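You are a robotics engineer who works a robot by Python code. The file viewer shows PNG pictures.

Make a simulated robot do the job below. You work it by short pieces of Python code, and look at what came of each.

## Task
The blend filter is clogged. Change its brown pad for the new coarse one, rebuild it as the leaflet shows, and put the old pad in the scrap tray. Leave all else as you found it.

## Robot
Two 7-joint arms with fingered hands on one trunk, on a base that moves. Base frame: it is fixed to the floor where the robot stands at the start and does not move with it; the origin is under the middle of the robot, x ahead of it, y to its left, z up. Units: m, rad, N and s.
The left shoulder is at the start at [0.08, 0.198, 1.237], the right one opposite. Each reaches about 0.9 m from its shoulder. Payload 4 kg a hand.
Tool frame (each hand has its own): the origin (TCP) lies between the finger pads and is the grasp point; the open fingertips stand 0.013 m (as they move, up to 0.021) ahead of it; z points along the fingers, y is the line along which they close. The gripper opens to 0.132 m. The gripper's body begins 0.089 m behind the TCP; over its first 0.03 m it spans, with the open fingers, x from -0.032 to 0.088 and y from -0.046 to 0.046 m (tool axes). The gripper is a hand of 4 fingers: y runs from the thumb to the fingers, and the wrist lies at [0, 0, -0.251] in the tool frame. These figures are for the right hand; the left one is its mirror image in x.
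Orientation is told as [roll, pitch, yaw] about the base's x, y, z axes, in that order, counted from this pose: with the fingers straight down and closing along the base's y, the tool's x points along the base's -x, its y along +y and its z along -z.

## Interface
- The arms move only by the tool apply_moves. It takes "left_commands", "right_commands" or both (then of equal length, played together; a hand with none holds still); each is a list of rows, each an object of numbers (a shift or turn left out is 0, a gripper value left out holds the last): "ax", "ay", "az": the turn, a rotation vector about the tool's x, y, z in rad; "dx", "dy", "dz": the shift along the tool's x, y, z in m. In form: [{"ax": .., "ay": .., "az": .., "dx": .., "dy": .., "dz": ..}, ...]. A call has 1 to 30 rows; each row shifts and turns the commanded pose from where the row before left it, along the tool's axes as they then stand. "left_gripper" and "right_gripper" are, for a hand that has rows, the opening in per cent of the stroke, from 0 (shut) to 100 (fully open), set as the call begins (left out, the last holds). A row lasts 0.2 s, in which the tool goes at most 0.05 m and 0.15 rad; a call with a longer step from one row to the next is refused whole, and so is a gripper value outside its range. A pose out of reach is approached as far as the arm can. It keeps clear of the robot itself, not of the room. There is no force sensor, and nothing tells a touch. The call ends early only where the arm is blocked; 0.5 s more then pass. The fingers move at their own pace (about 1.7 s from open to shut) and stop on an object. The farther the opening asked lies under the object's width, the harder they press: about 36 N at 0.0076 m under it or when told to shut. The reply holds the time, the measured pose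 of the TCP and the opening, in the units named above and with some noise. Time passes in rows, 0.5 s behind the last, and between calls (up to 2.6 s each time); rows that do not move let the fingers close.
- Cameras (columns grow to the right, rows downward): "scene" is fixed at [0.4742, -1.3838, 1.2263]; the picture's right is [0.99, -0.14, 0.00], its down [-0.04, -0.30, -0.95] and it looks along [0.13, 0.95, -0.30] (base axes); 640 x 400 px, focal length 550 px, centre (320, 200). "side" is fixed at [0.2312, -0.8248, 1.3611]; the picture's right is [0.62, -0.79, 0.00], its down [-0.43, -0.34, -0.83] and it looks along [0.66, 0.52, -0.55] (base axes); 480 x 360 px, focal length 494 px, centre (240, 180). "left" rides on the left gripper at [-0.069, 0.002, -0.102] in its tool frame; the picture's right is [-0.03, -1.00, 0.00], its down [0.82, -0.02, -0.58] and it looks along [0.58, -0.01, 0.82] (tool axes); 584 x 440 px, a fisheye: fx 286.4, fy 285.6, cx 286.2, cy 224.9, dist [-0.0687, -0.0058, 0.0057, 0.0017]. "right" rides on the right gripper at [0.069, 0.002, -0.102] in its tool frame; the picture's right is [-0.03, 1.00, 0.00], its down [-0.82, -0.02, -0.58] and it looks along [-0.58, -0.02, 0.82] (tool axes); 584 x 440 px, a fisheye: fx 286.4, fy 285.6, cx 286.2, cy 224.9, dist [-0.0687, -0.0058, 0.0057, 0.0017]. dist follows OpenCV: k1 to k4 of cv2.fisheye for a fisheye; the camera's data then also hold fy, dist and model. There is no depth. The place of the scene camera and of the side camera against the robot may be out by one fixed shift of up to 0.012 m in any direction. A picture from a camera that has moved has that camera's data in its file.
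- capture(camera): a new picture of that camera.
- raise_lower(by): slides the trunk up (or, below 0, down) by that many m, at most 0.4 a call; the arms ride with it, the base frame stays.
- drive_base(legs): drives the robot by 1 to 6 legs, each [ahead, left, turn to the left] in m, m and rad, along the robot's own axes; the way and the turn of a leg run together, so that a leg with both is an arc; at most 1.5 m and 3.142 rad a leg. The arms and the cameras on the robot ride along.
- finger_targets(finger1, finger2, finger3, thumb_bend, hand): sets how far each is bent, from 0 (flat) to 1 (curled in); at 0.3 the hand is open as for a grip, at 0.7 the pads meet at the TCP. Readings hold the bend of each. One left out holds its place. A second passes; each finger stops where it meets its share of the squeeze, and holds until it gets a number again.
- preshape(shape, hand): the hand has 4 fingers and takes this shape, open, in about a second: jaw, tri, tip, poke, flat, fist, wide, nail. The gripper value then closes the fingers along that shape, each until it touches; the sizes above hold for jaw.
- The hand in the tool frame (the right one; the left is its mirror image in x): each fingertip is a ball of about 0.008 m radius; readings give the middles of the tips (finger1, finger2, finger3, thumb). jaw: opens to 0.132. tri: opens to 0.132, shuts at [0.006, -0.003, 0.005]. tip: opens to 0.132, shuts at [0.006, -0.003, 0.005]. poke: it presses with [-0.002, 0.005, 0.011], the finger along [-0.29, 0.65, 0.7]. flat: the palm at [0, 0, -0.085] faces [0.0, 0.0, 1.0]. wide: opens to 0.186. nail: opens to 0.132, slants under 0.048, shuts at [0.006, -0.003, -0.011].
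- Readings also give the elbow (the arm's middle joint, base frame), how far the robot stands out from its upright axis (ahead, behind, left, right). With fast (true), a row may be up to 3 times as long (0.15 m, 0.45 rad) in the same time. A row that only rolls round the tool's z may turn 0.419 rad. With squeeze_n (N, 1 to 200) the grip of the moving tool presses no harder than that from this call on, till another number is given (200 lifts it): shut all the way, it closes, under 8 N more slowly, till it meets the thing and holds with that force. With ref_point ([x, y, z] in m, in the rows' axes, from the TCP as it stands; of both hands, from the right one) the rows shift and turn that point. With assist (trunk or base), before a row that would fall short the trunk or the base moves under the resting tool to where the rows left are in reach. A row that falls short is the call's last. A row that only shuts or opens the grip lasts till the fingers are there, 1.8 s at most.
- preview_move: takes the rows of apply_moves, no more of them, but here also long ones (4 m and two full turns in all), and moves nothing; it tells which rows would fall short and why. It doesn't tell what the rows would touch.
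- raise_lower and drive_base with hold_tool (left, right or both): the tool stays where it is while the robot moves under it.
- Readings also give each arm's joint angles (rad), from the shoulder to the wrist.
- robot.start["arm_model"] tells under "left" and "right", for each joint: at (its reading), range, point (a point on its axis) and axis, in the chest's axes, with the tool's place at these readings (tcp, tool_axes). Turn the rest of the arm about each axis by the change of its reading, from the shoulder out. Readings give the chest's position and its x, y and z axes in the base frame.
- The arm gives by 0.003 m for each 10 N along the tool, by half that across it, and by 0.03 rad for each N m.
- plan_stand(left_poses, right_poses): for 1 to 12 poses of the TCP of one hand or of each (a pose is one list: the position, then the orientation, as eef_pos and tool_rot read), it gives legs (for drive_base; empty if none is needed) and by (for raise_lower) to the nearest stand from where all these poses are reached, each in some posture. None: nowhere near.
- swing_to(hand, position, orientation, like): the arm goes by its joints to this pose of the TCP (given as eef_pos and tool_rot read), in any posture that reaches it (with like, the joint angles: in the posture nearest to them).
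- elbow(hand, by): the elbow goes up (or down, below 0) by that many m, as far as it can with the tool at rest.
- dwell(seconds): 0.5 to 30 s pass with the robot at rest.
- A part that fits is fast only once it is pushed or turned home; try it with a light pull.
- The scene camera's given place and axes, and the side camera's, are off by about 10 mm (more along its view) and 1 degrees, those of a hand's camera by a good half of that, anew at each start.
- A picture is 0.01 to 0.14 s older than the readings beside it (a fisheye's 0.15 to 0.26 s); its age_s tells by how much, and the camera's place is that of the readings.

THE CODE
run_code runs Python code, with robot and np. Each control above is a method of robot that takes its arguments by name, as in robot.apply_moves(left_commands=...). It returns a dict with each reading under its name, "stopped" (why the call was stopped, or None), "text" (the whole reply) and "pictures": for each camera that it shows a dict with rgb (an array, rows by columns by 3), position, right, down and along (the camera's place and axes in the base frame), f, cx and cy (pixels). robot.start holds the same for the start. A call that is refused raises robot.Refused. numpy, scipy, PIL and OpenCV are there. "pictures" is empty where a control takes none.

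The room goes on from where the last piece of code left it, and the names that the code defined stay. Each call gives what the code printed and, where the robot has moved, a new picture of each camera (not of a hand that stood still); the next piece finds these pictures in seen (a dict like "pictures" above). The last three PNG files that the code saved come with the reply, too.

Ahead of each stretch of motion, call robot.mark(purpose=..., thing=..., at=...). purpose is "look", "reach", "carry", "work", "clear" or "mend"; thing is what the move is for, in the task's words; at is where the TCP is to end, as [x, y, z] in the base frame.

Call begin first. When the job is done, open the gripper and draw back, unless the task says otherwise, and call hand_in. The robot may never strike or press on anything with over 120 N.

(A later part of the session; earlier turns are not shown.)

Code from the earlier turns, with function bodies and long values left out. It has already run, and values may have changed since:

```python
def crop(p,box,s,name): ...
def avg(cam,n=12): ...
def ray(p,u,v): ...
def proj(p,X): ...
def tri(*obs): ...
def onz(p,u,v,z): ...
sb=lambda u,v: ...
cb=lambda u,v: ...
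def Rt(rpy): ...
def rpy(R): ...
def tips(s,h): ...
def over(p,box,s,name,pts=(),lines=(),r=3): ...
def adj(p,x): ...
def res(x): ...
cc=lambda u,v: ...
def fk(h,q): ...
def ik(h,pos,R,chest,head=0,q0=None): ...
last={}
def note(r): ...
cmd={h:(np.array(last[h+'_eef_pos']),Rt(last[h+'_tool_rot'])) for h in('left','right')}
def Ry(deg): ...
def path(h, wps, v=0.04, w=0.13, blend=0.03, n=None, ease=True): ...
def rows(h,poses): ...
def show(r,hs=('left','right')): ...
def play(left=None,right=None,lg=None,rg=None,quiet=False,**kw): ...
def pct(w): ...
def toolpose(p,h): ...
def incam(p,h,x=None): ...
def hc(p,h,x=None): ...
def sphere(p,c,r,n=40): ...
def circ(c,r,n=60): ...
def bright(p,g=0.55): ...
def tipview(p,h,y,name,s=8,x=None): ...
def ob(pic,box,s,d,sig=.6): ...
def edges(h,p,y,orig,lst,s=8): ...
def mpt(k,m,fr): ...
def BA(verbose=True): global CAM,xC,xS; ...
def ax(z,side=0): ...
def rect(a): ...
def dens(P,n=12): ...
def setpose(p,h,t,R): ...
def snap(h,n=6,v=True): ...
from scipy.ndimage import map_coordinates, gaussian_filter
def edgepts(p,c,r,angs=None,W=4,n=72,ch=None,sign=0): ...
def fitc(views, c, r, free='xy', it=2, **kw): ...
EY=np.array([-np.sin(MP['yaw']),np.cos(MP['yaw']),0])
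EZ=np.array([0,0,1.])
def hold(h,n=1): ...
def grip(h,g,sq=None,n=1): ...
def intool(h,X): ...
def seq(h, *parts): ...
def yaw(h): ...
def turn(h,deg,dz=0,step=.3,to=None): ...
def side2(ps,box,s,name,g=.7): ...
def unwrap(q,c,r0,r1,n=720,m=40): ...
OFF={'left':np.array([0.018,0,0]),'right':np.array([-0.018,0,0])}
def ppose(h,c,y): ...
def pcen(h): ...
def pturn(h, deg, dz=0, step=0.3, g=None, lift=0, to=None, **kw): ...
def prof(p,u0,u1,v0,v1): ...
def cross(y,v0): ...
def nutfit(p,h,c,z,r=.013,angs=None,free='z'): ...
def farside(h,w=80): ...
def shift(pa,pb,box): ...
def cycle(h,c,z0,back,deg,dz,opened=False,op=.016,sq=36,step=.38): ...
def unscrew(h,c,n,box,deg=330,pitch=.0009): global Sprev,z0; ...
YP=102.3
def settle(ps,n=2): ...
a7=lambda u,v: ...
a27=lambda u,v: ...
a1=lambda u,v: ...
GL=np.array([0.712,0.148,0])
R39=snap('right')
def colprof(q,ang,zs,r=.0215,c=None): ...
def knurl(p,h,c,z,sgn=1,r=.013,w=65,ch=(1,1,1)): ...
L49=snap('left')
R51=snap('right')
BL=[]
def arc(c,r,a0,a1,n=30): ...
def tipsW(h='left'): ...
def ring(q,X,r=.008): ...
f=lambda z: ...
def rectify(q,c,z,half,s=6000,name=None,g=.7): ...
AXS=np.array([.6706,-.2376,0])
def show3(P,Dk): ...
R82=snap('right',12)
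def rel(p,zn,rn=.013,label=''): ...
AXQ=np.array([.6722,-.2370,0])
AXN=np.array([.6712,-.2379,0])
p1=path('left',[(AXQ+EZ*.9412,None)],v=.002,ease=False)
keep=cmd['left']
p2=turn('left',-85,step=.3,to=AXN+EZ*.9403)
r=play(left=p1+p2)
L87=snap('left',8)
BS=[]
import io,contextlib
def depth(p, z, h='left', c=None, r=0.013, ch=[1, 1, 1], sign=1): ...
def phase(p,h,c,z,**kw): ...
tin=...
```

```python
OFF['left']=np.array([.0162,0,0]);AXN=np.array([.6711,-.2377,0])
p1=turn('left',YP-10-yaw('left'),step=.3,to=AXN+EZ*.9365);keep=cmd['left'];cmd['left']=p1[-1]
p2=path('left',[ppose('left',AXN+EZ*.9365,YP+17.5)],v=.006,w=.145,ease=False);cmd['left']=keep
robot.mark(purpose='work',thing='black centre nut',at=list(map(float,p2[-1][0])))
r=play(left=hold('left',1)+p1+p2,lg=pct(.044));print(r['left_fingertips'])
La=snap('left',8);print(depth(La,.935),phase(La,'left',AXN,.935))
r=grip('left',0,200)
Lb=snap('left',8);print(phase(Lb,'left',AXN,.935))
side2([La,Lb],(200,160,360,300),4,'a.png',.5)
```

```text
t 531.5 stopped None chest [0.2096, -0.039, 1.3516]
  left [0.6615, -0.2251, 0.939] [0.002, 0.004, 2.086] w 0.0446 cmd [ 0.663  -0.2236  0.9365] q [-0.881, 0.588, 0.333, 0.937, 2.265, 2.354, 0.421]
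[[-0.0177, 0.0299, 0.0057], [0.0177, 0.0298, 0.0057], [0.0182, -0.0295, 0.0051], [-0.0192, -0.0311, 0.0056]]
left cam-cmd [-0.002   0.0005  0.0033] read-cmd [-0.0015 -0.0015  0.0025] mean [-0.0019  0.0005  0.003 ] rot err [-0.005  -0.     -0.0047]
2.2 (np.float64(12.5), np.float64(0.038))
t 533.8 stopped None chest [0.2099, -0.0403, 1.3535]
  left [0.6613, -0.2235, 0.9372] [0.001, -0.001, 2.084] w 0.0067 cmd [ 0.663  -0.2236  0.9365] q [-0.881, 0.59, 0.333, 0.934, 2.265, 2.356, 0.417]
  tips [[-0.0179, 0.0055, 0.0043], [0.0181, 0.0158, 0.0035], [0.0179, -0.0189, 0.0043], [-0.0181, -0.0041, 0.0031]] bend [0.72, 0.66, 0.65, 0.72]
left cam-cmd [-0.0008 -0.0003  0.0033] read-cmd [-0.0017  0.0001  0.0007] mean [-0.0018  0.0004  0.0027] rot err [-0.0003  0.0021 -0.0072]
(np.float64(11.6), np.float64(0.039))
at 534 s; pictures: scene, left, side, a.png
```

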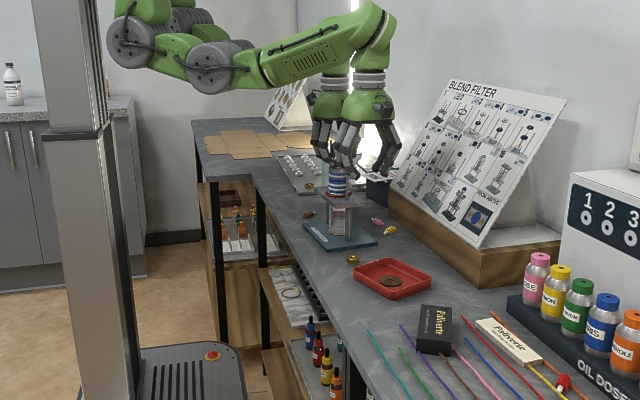

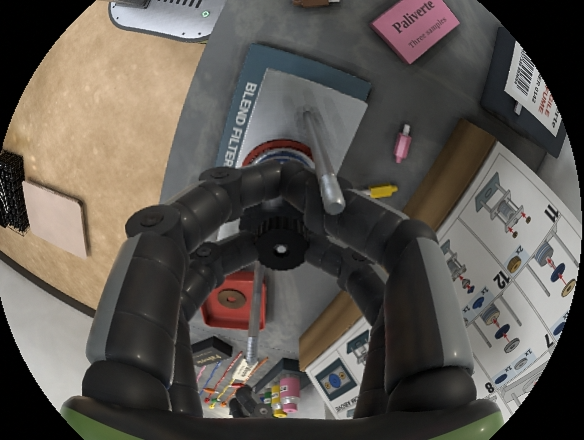

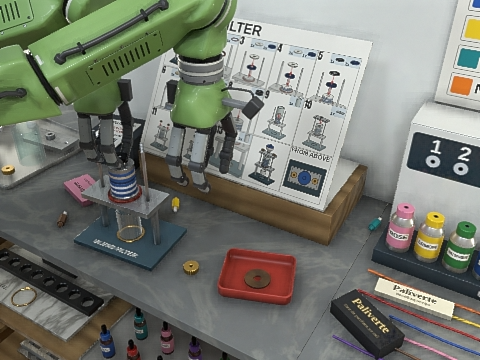

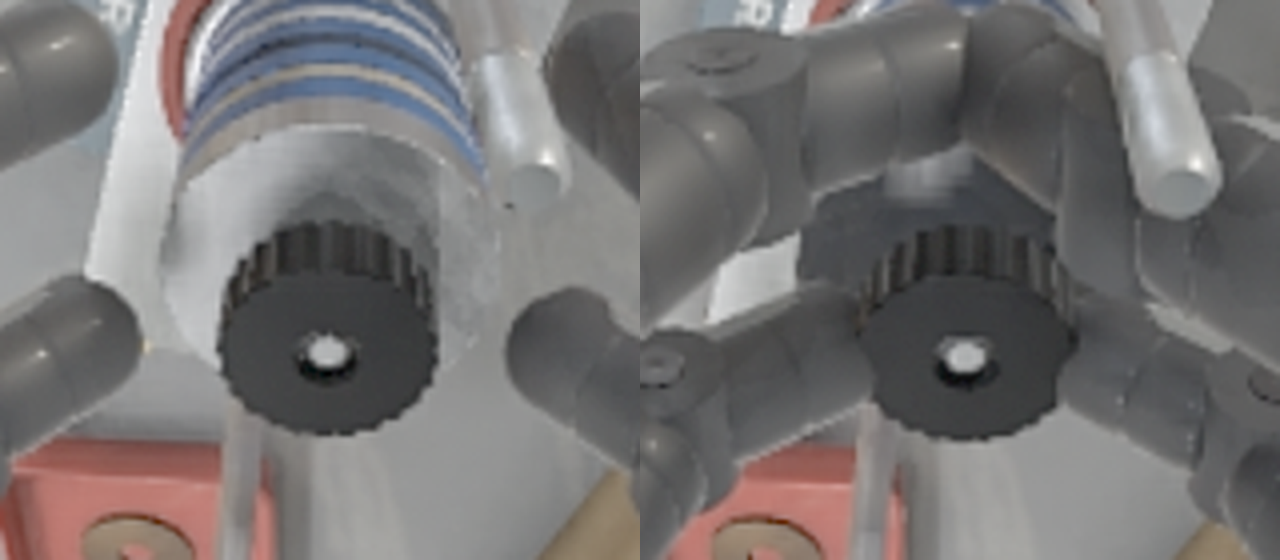

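```python
r=pturn('left',-35,dz=-.0002,step=.12);print(r['left_fingertips'])
note(robot.dwell(seconds=.5))
Lc=snap('left',8);print(depth(Lc,.935),phase(Lc,'left',AXN,.935))
side2([Lb,Lc],(220,180,340,300),5,'a.png',.5)
```

```text
t 537.7 stopped None chest [0.2094, -0.04, 1.3536]
  left [0.6715, -0.2233, 0.937] [0.007, 0.001, 1.471] w 0.0067 cmd [ 0.6726 -0.2216  0.9363] q [-0.867, 0.597, 0.382, 0.845, 2.3, 2.306, -0.175]
[[-0.0179, 0.0055, 0.0043], [0.0181, 0.0158, 0.0035], [0.0179, -0.0189, 0.0043], [-0.0181, -0.0041, 0.0031]]
left cam-cmd [-0.003  -0.0013  0.0029] read-cmd [-0.0011 -0.0017  0.0006] mean [-0.0017  0.0001  0.0026] rot err [ 0.0004  0.007  -0.008 ]
2.3 (np.float64(7.3), np.float64(0.033))
at 539 s; pictures: scene, left, side, a.png
```

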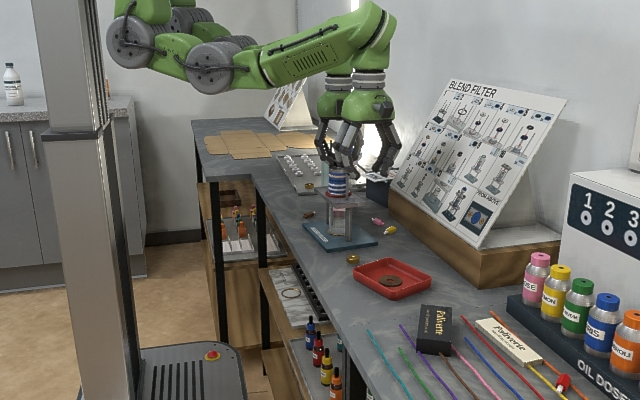

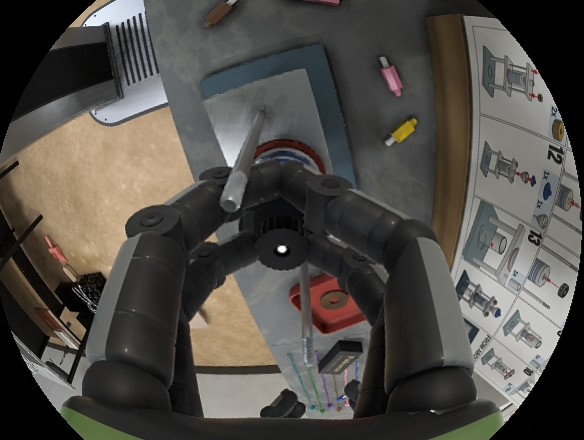

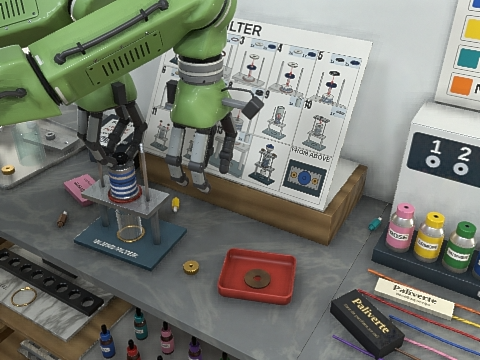

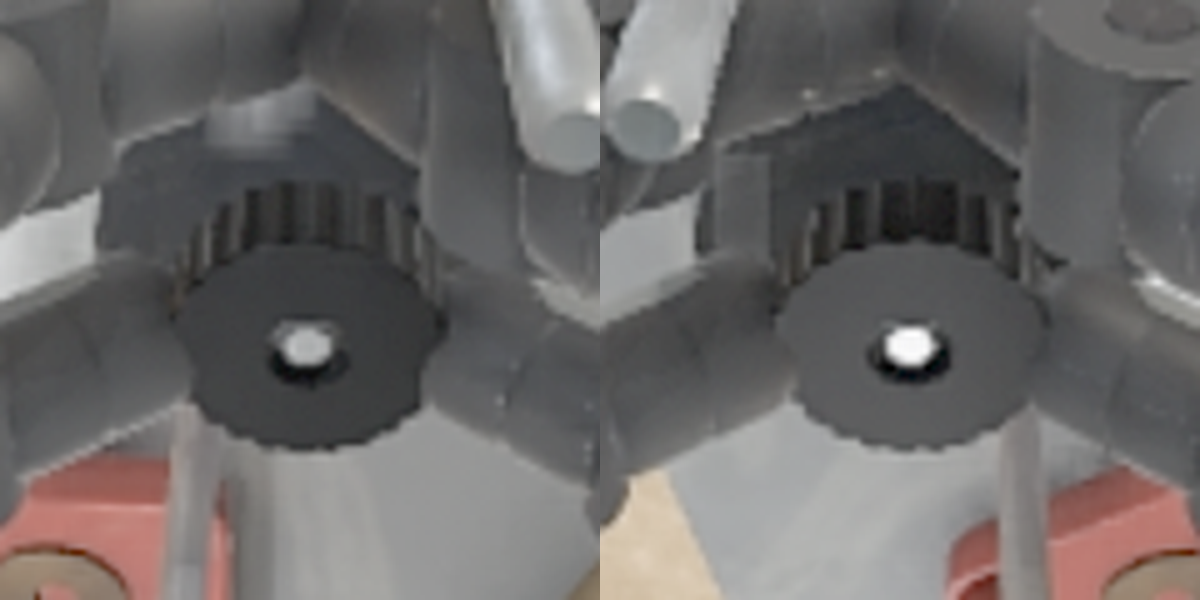

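```python
def pcycle(h,c,z,y0,deg,op=.044,zt=.935,ph=phase,step=.13):
    with contextlib.redirect_stdout(io.StringIO()):
        play(**{h:hold(h,1),h[0]+'g':pct(op)},quiet=True)
        pturn(h,(y0-yaw(h)+180)%360-180,step=.148,to=c+EZ*z)
        r=grip(h,0,200);a=snap(h,6);t0=np.array(r[h+'_fingertips'])[:,1]
        r=pturn(h,deg,dz=-.0001,step=step);b=snap(h,6)
    pa,pb=ph(a,h,c,zt),ph(b,h,c,zt);d=(pb[0]-pa[0]+7.5)%15-7.5
    print('t',r['t'],'tips',t0,np.array(r[h+'_fingertips'])[:,1],'phase',pa,pb,'change',round(d,1),'yaw err',round(np.degrees(r[h+'_tool_rot'][2])-yaw(h),2),r['stopped']);return a,b,d
PS=[]
for i in range(3):
    a,b,d=pcycle('left',AXN,.9362,YP+17.8,-36.);PS.append((a,b))
    if abs(d+5.5)>2.2: break
print(depth(b,.935),depth(L49,.935) if 'L49' in globals() else None)
side2([a,b],(220,180,340,300),5,'a.png',.5)
```

```text
t 546.9 tips [ 0.0056  0.0172 -0.0167 -0.0031] [ 0.0056  0.0172 -0.0167 -0.002 ] phase (np.float64(7.6), np.float64(0.037)) (np.float64(14.1), np.float64(0.03)) change 6.5 yaw err -0.1 None
2.4 2.3
at 547 s; pictures: scene, side, a.png
```

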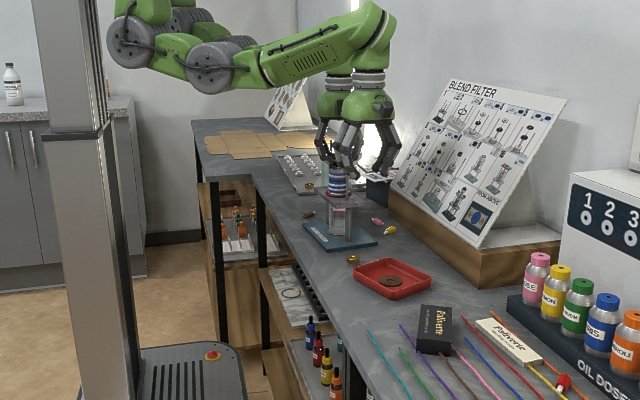

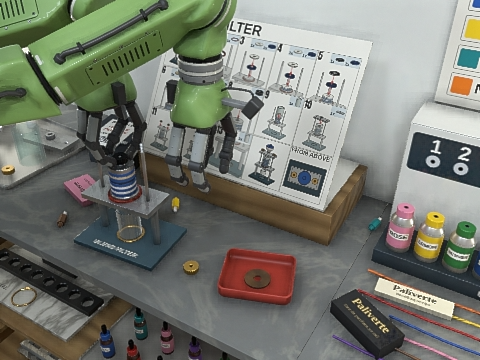

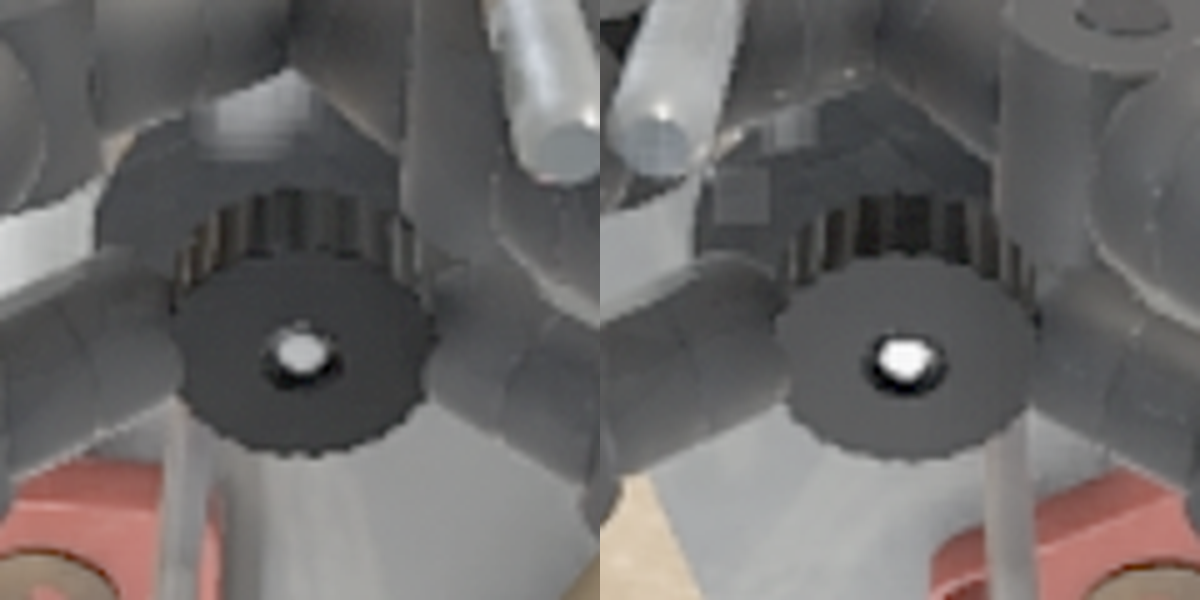

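```python
a,b,d=pcycle('left',AXN,.9362,YP+17.5,-35.);PS.append((a,b))
print(depth(b,.935))
side2([PS[-2][1],b],(220,180,340,300),5,'a.png',.5)
```

```text
t 554.1 tips [ 0.0059  0.0163 -0.0176 -0.0023] [ 0.0059  0.0163 -0.0176 -0.0023] phase (np.float64(0.2), np.float64(0.034)) (np.float64(12.3), np.float64(0.039)) change -2.9 yaw err -0.0 None
2.4
at 554 s; pictures: scene, side, a.png
```

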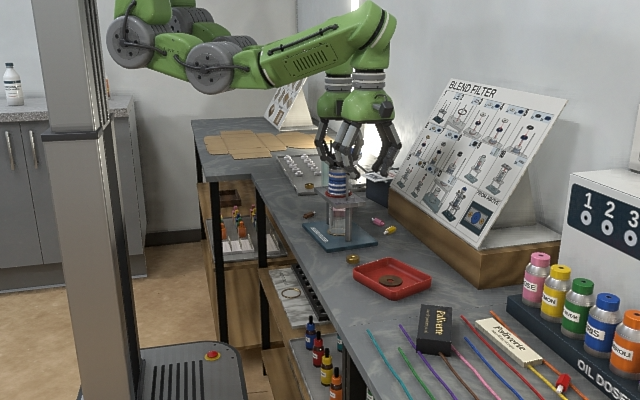

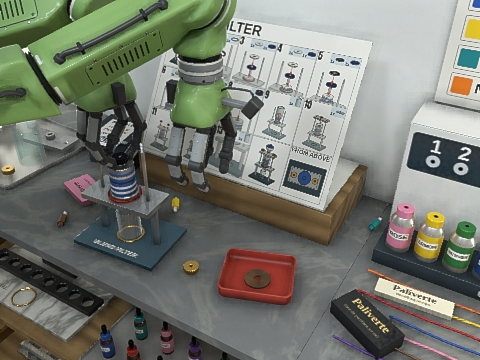

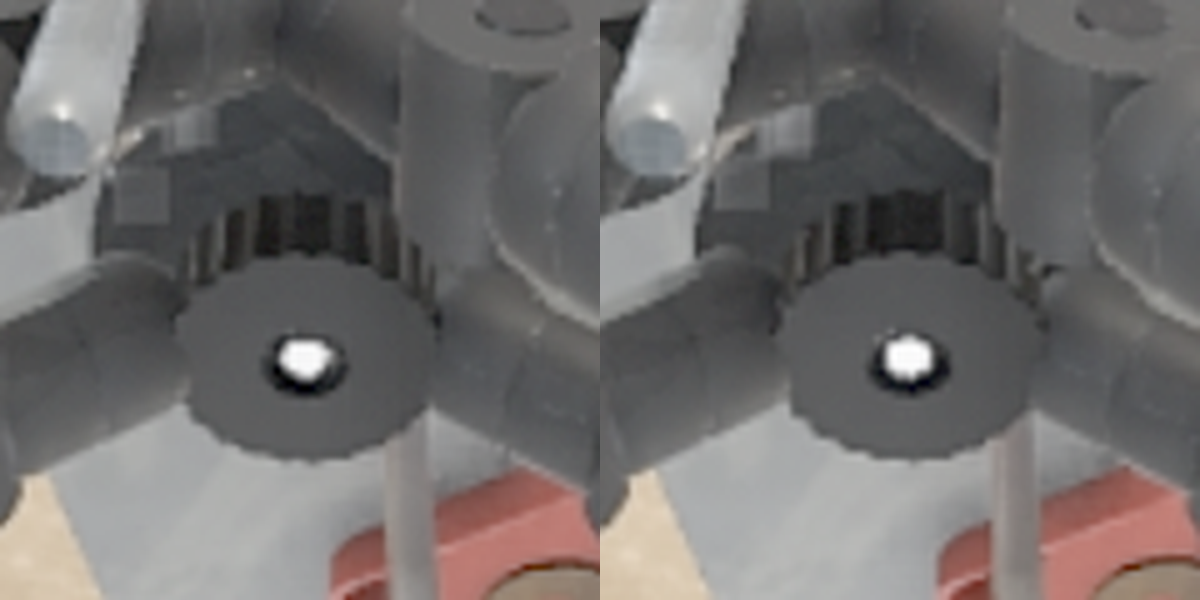

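```python
a,b,d=pcycle('left',AXN,.9362,YP+12,-24.);PS.append((a,b))
print(depth(b,.935))
side2([a,b],(220,180,340,300),5,'a.png',.5)
```

```text
t 563.7 tips [ 0.0045  0.016  -0.0182 -0.0034] [ 0.0045  0.016  -0.0168 -0.0034] phase (np.float64(12.9), np.float64(0.038)) (np.float64(3.6), np.float64(0.033)) change 5.7 yaw err -0.0 None
2.9
at 564 s; pictures: scene, left, side, a.png
```

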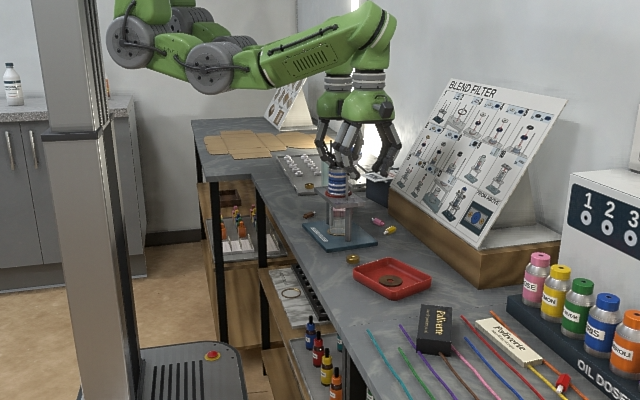

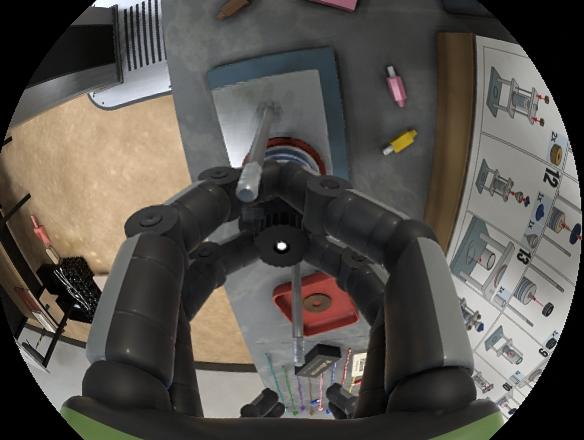

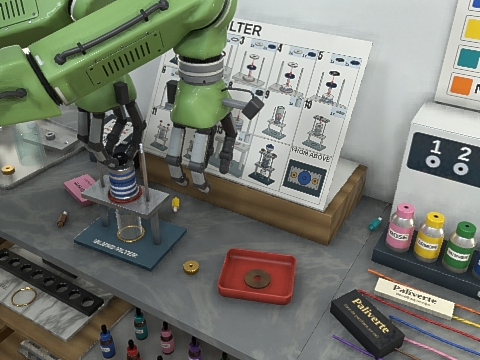

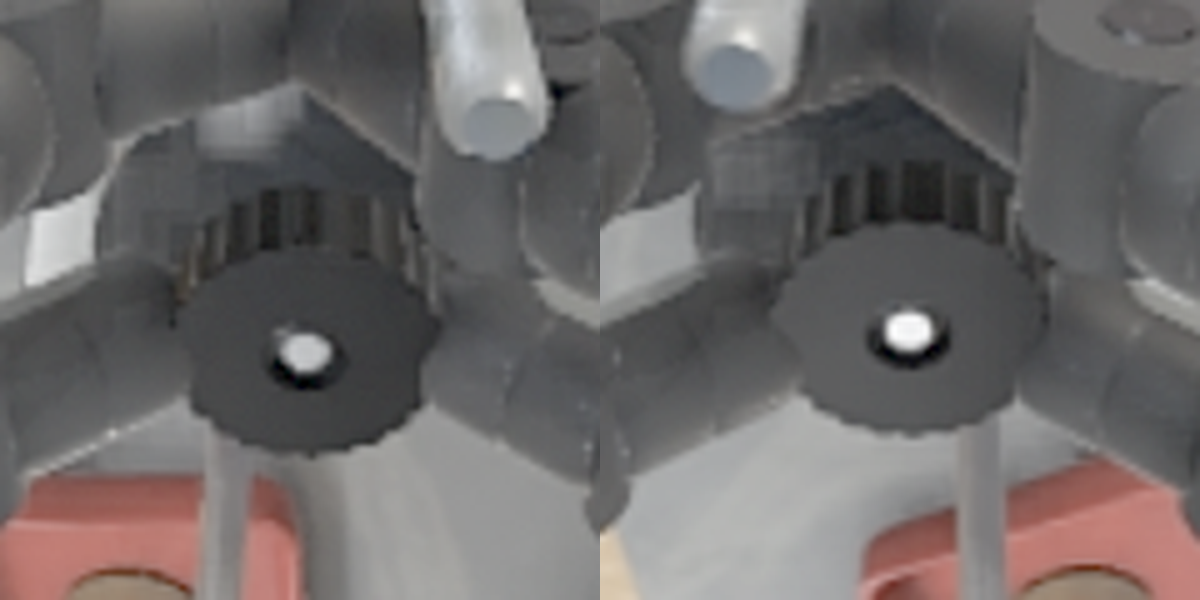

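```python
def phase2(p,h,c,z,r=.013,w=48,ch=[1,1,1],sign=1,dbg=None):
    q=hc(p,h);t,R=toolpose(p,h);y=np.degrees(rpy(R)[2])+(180 if h=='left' else 0)
    with contextlib.redirect_stdout(io.StringIO()): x=fitc([(q,np.arange(y-w-5,y+w+6,3.))],c+EZ*z,r,'xy',W=3)
    im=p['rgb'].astype(float).mean(2);u,v=proj(q,x[:3])[0];U,V=np.meshgrid(np.arange(-5,5.01,.25),np.arange(-5,5.01,.25))
    for k in range(3):
        s=map_coordinates(im,[v+V,u+U],order=1);wg=np.clip(s-(.55*s.max()+.45*s.min()),0,None);wg=np.minimum(wg,.5*wg.max());u,v=u+(wg*U).sum()/wg.sum(),v+(wg*V).sum()/wg.sum()
    S=onz(q,u,v,z);e=np.array([-np.sin(np.radians(y)),np.cos(np.radians(y)),0]);lat=(S-x[:3])@e;X0=x[:3]+e*lat
    an=np.arange(y-w,y+w,.25);tt=np.radians(an);rr=np.linspace(r-.0012,r+.0012,17)
    X=X0+np.stack([np.outer(rr,np.cos(tt)),np.outer(rr,np.sin(tt)),np.zeros((17,len(tt)))],-1);uv=proj(q,X.reshape(-1,3))
    A=map_coordinates(im,[uv[:,1],uv[:,0]],order=1).reshape(17,-1);lo=gaussian_filter(A[0],20);hi=gaussian_filter(A[-1],20)
    s=((hi-A)/(hi-lo+1e-6)).mean(0);s-=gaussian_filter(s,30);wt=np.hanning(len(s))**.5*np.minimum(np.abs(hi-lo)/25,1)
    o=np.sum(wt*s*np.exp(24j*tt))/wt.sum();return round(float(np.degrees(np.angle(o))/24%15),1),round(float(abs(o)),3),round(float(lat*1000),2)
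for n,p in [('L49',L49),('open',La),('shut',Lb),('-35',Lc)]+[(f'{i}{k}',PS[i][k]) for i in range(len(PS)) for k in(0,1)]: print(n,phase(p,'left',AXN,.935)[0],phase2(p,'left',AXN,.935),depth(p,.935))
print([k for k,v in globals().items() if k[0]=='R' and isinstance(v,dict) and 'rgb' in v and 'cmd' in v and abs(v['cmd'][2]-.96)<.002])
```

```text
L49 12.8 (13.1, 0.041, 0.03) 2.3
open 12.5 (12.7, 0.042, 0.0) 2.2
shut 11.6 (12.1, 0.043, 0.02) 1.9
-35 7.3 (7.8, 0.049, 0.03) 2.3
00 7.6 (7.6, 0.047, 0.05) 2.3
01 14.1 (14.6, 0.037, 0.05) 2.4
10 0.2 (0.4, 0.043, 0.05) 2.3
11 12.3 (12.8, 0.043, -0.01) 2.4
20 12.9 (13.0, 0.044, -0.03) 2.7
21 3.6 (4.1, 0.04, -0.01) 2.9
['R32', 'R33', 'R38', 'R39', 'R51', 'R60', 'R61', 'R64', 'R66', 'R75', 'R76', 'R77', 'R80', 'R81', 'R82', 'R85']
at 564 s; pictures: none, as the robot has not moved
```

```python
R88=snap('right',24)
for k in ('R38','R39','R51'): print(k,globals()[k]['cmd'])
side2([R51,R88],(225,275,325,385),7,'b.png',.55)
side2([L49,PS[1][1],PS[2][1]],(240,160,320,280),6,'a.png',.5);print(L49['cmd'])
```

```text
right cam-cmd [ 0.     -0.0007  0.0004] read-cmd [-0.0011 -0.0022  0.0002] mean [-0.0005 -0.0005  0.0004] rot err [ 0.0026  0.004  -0.0043]
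R38 [ 0.695 -0.405  0.96 ]
R39 [ 0.695 -0.405  0.96 ]
R51 [ 0.695 -0.405  0.96 ]
[ 0.6725 -0.2213  0.9358]
at 567 s; pictures: b.png, a.png
```

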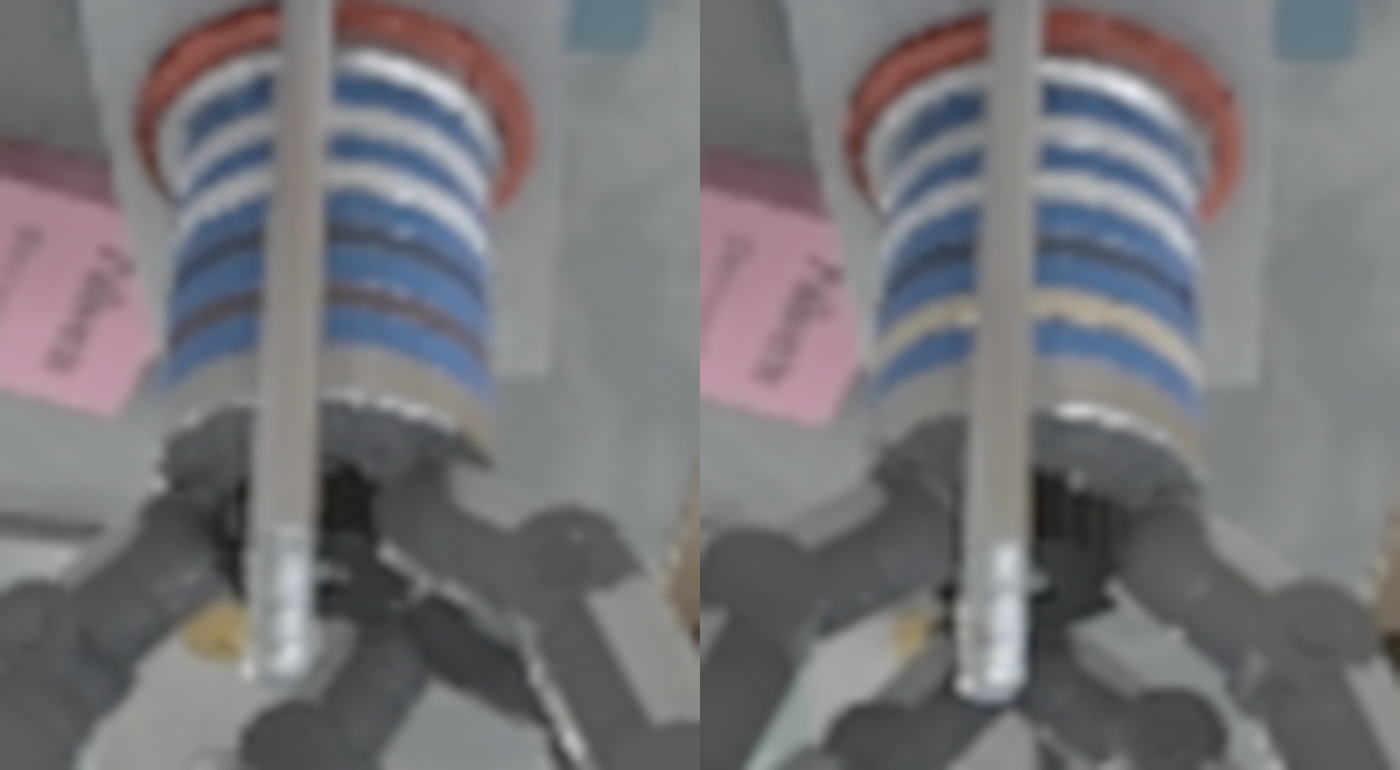

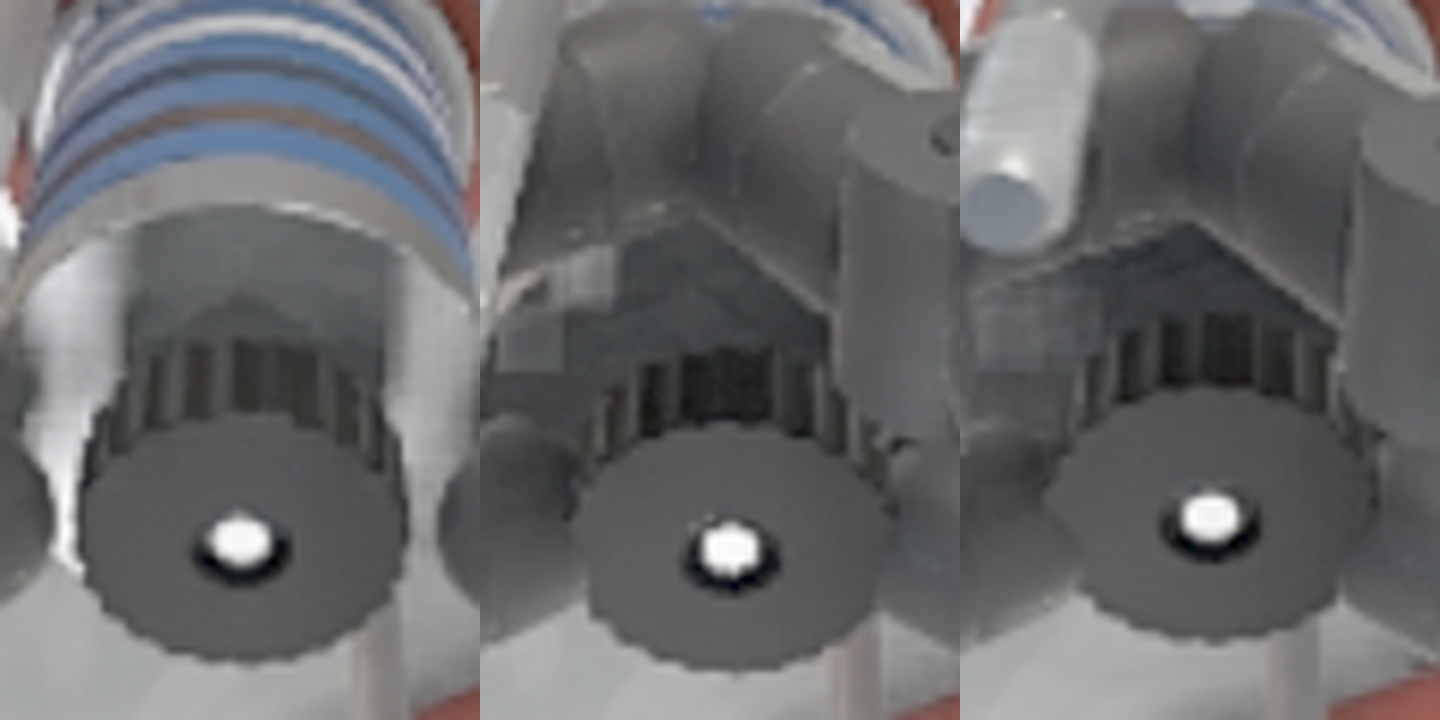

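```python
print(last['left_eef_pos'],cmd['left'][0])
a,b,d=pcycle('left',AXN,.9355,YP+17.3,-22.5,ph=phase2);PS.append((a,b))
print(depth(a,.935),depth(b,.935),last['left_eef_pos'],cmd['left'][0])
side2([a,b],(220,180,340,300),5,'a.png',.5)
```

```text
[0.6686, -0.2238, 0.9379] [ 0.671  -0.2215  0.9361]
t 575.2 tips [ 0.0062  0.0169 -0.0168 -0.0034] [ 0.0062  0.0169 -0.0168 -0.0019] phase (4.0, 0.053, -0.06) (11.0, 0.035, 0.19) change 7.0 yaw err 0.3 None
2.8 2.6 [0.6687, -0.2215, 0.9375] [ 0.6691 -0.2216  0.9354]
at 575 s; pictures: scene, left, side, a.png
```

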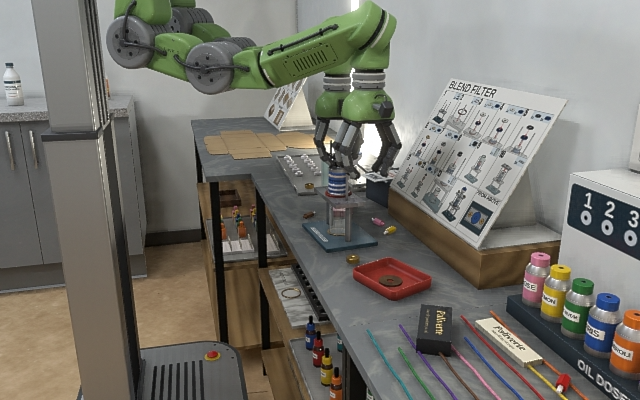

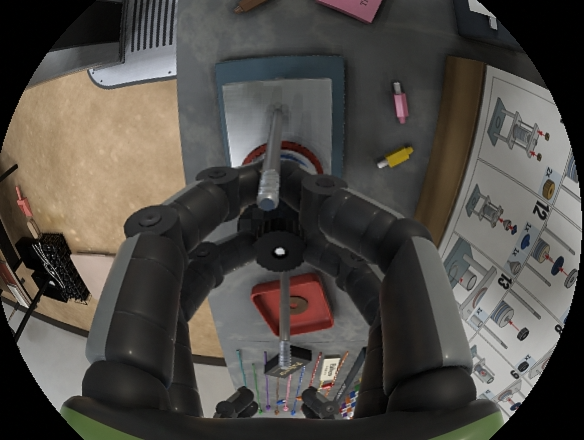

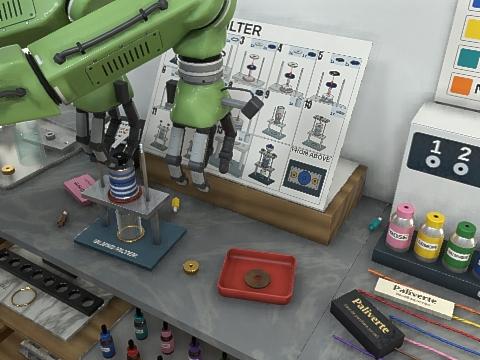

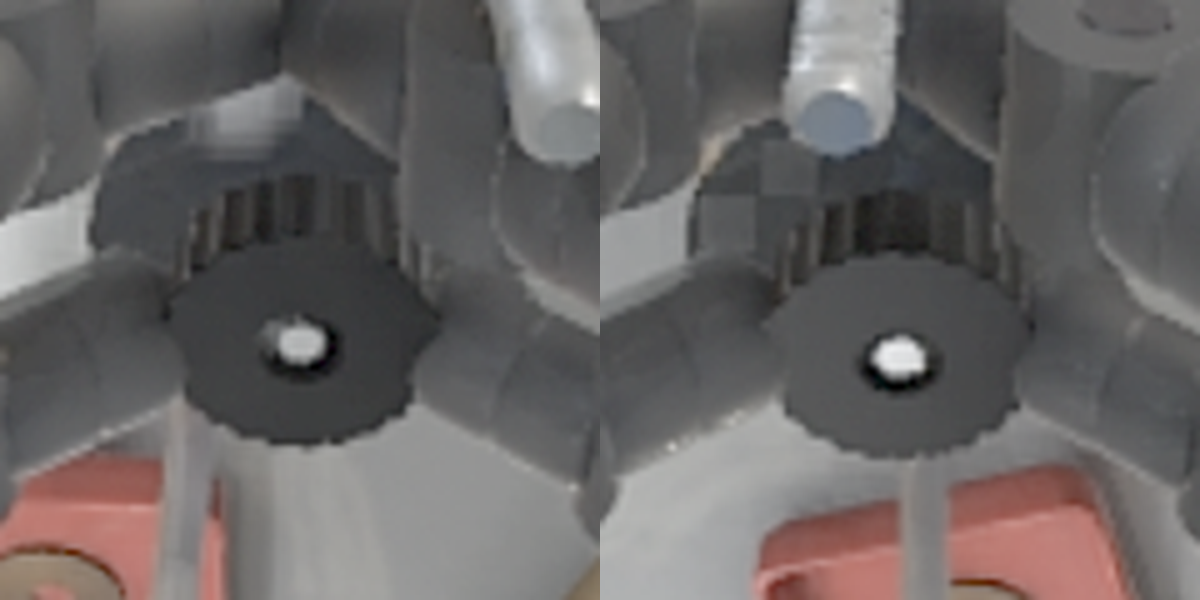

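```python
r=pturn('left',-11,dz=0,step=.08);print(r['left_fingertips'])
ys=[]
b=snap('left',8);print(phase2(b,'left',AXN,.935),depth(b,.935),'yaw err',round(np.degrees(r['left_tool_rot'][2])-yaw('left'),2))
def camyaw(p,h):
    return np.degrees(rpy(toolpose(p,h)[1])[2])
# true yaw of the hand from the background: the red tray's corner and the pink box
side2([PS[1][1],b],(220,180,340,300),5,'a.png',.5)
R89=snap('right',24);side2([R82,R89],(225,275,325,385),7,'b.png',.55)
```

```text
t 576.3 stopped None chest [0.212, -0.0414, 1.3524]
  left [0.6706, -0.2248, 0.9373] [-0.002, -0.004, 1.506] w 0.0039 cmd [ 0.6722 -0.2215  0.9354] q [-0.871, 0.592, 0.384, 0.853, 2.297, 2.302, -0.134]
[[-0.0174, 0.0062, 0.0054], [0.0177, 0.0161, 0.0038], [0.0186, -0.0164, 0.0035], [-0.0184, -0.0019, 0.004]]
left cam-cmd [-0.0014 -0.0015  0.0046] read-cmd [-0.0016 -0.0033  0.0019] mean [-0.0017 -0.0006  0.0022] rot err [ 0.003  -0.0014  0.0035]
(11.5, 0.047, 0.01) 3.1 yaw err 0.19
right cam-cmd [-0.0013 -0.0022 -0.0003] read-cmd [-0.0002 -0.0007  0.0012] mean [-0.0006 -0.0007  0.0004] rot err [ 0.0028  0.0049 -0.0042]
at 576 s; pictures: scene, left, side, a.png, b.png
```

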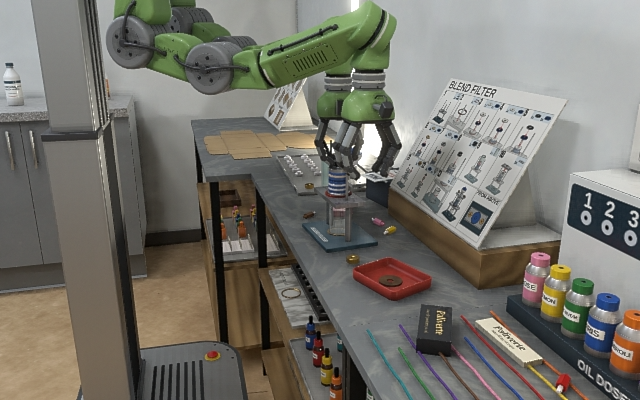

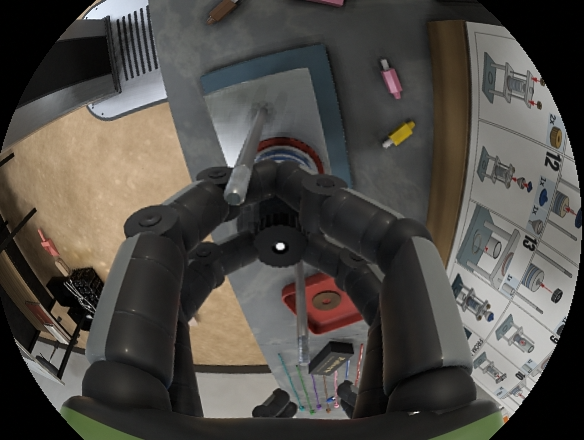

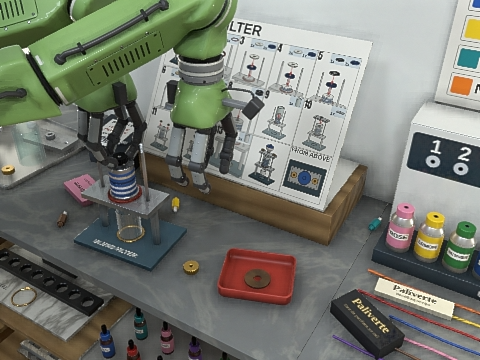

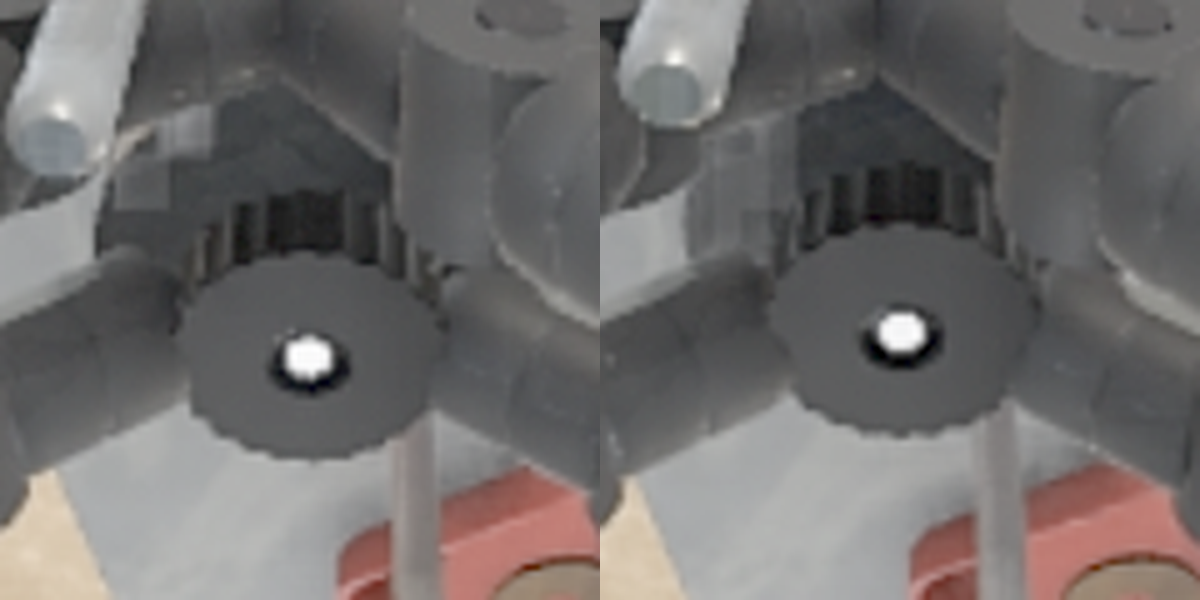

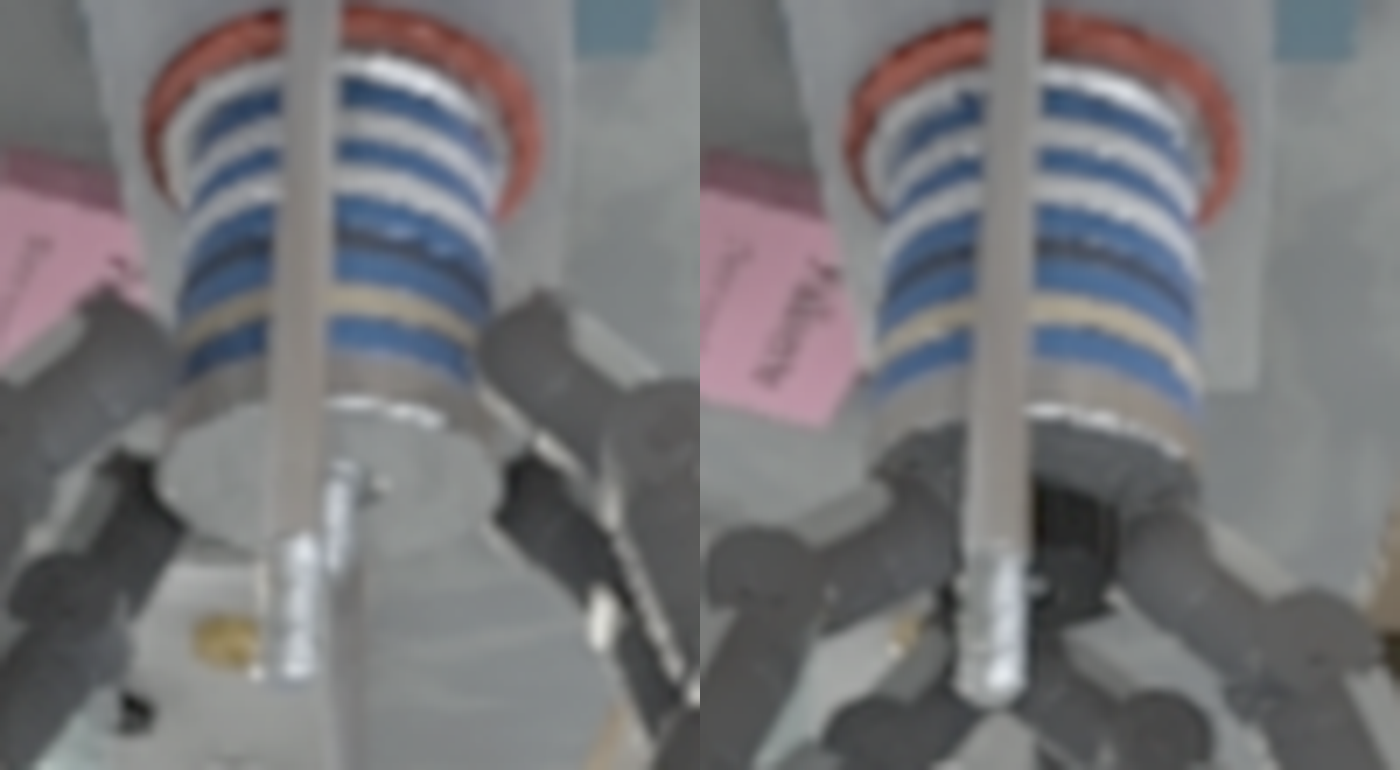

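```python
OFF['left']=np.array([.018,0,0])
robot.mark(purpose='clear',thing='black centre nut',at=[.671,-.228,1.0])
r=grip('left',pct(.044))
L90=snap('left',8);print(phase2(L90,'left',AXN,.935),depth(L90,.935))
print(GL)
G=np.array([GL[0],GL[1],0]);p0=cmd['left'][0]*[1,1,0]
robot.mark(purpose='reach',thing='glass',at=[float(G[0]),float(G[1]),.8362])
pl=path('left',[(p0+EZ*1.01,Ry(YP-8)),(AXS+EY*.14+EZ*1.01,Ry(YP)),(G+EZ*.95,None),(G+EZ*.875,None)],v=.036,blend=[.025,.08,.05])
r=play(left=settle(pl,2),lg=pct(.076))
L91=snap('left',10);ql=hc(L91,'left')
over(bright(ql,.9),(180,110,380,310),5,'a.png',lines=[circ(G+EZ*.8455,.029),circ(G+EZ*.7635,.029)])
R91=snap('right',24);side2([R39,R91],(225,275,325,385),7,'b.png',.55)
crop(bright(avg('side',16),.7),(80,125,165,210),11,'c.png')
```

```text
t 577.6 stopped None chest [0.2108, -0.0402, 1.3521]
  left [0.6688, -0.2223, 0.9379] [0.0, -0.003, 1.501] w 0.044 cmd [ 0.6722 -0.2215  0.9354] q [-0.869, 0.59, 0.386, 0.852, 2.293, 2.306, -0.145]
  tips [[-0.0189, 0.0295, 0.0054], [0.0179, 0.0313, 0.0045], [0.0181, -0.0299, 0.0044], [-0.0191, -0.0299, 0.0046]] bend [0.57, 0.56, 0.57, 0.57]
left cam-cmd [-0.0019  0.001   0.0035] read-cmd [-0.0034 -0.0008  0.0025] mean [-0.0019 -0.0007  0.0022] rot err [ 0.0031  0.0002 -0.0021]
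(12.2, 0.036, 0.11) 2.6
[0.712 0.148 0.   ]
t 581.9 stopped None chest [0.2123, -0.0388, 1.3529]
  left [0.7121, 0.1471, 0.8767] [0.0, -0.002, 1.782] w 0.0755 cmd [0.712 0.148 0.875] q [-0.145, -0.007, 0.744, 1.1, 2.286, 2.32, -0.597]
left cam-cmd [0.0012 0.0002 0.0028] read-cmd [ 0.0001 -0.0009  0.0017] mean [-0.0015 -0.0006  0.0023] rot err [ 0.0019  0.0006 -0.0036]
right cam-cmd [-0.0017 -0.0003  0.0003] read-cmd [0.0008 0.0001 0.0018] mean [-0.0007 -0.0008  0.0005] rot err [ 0.0017  0.0045 -0.0031]
at 582 s; pictures: scene, left, side, a.png, b.png, c.png
```

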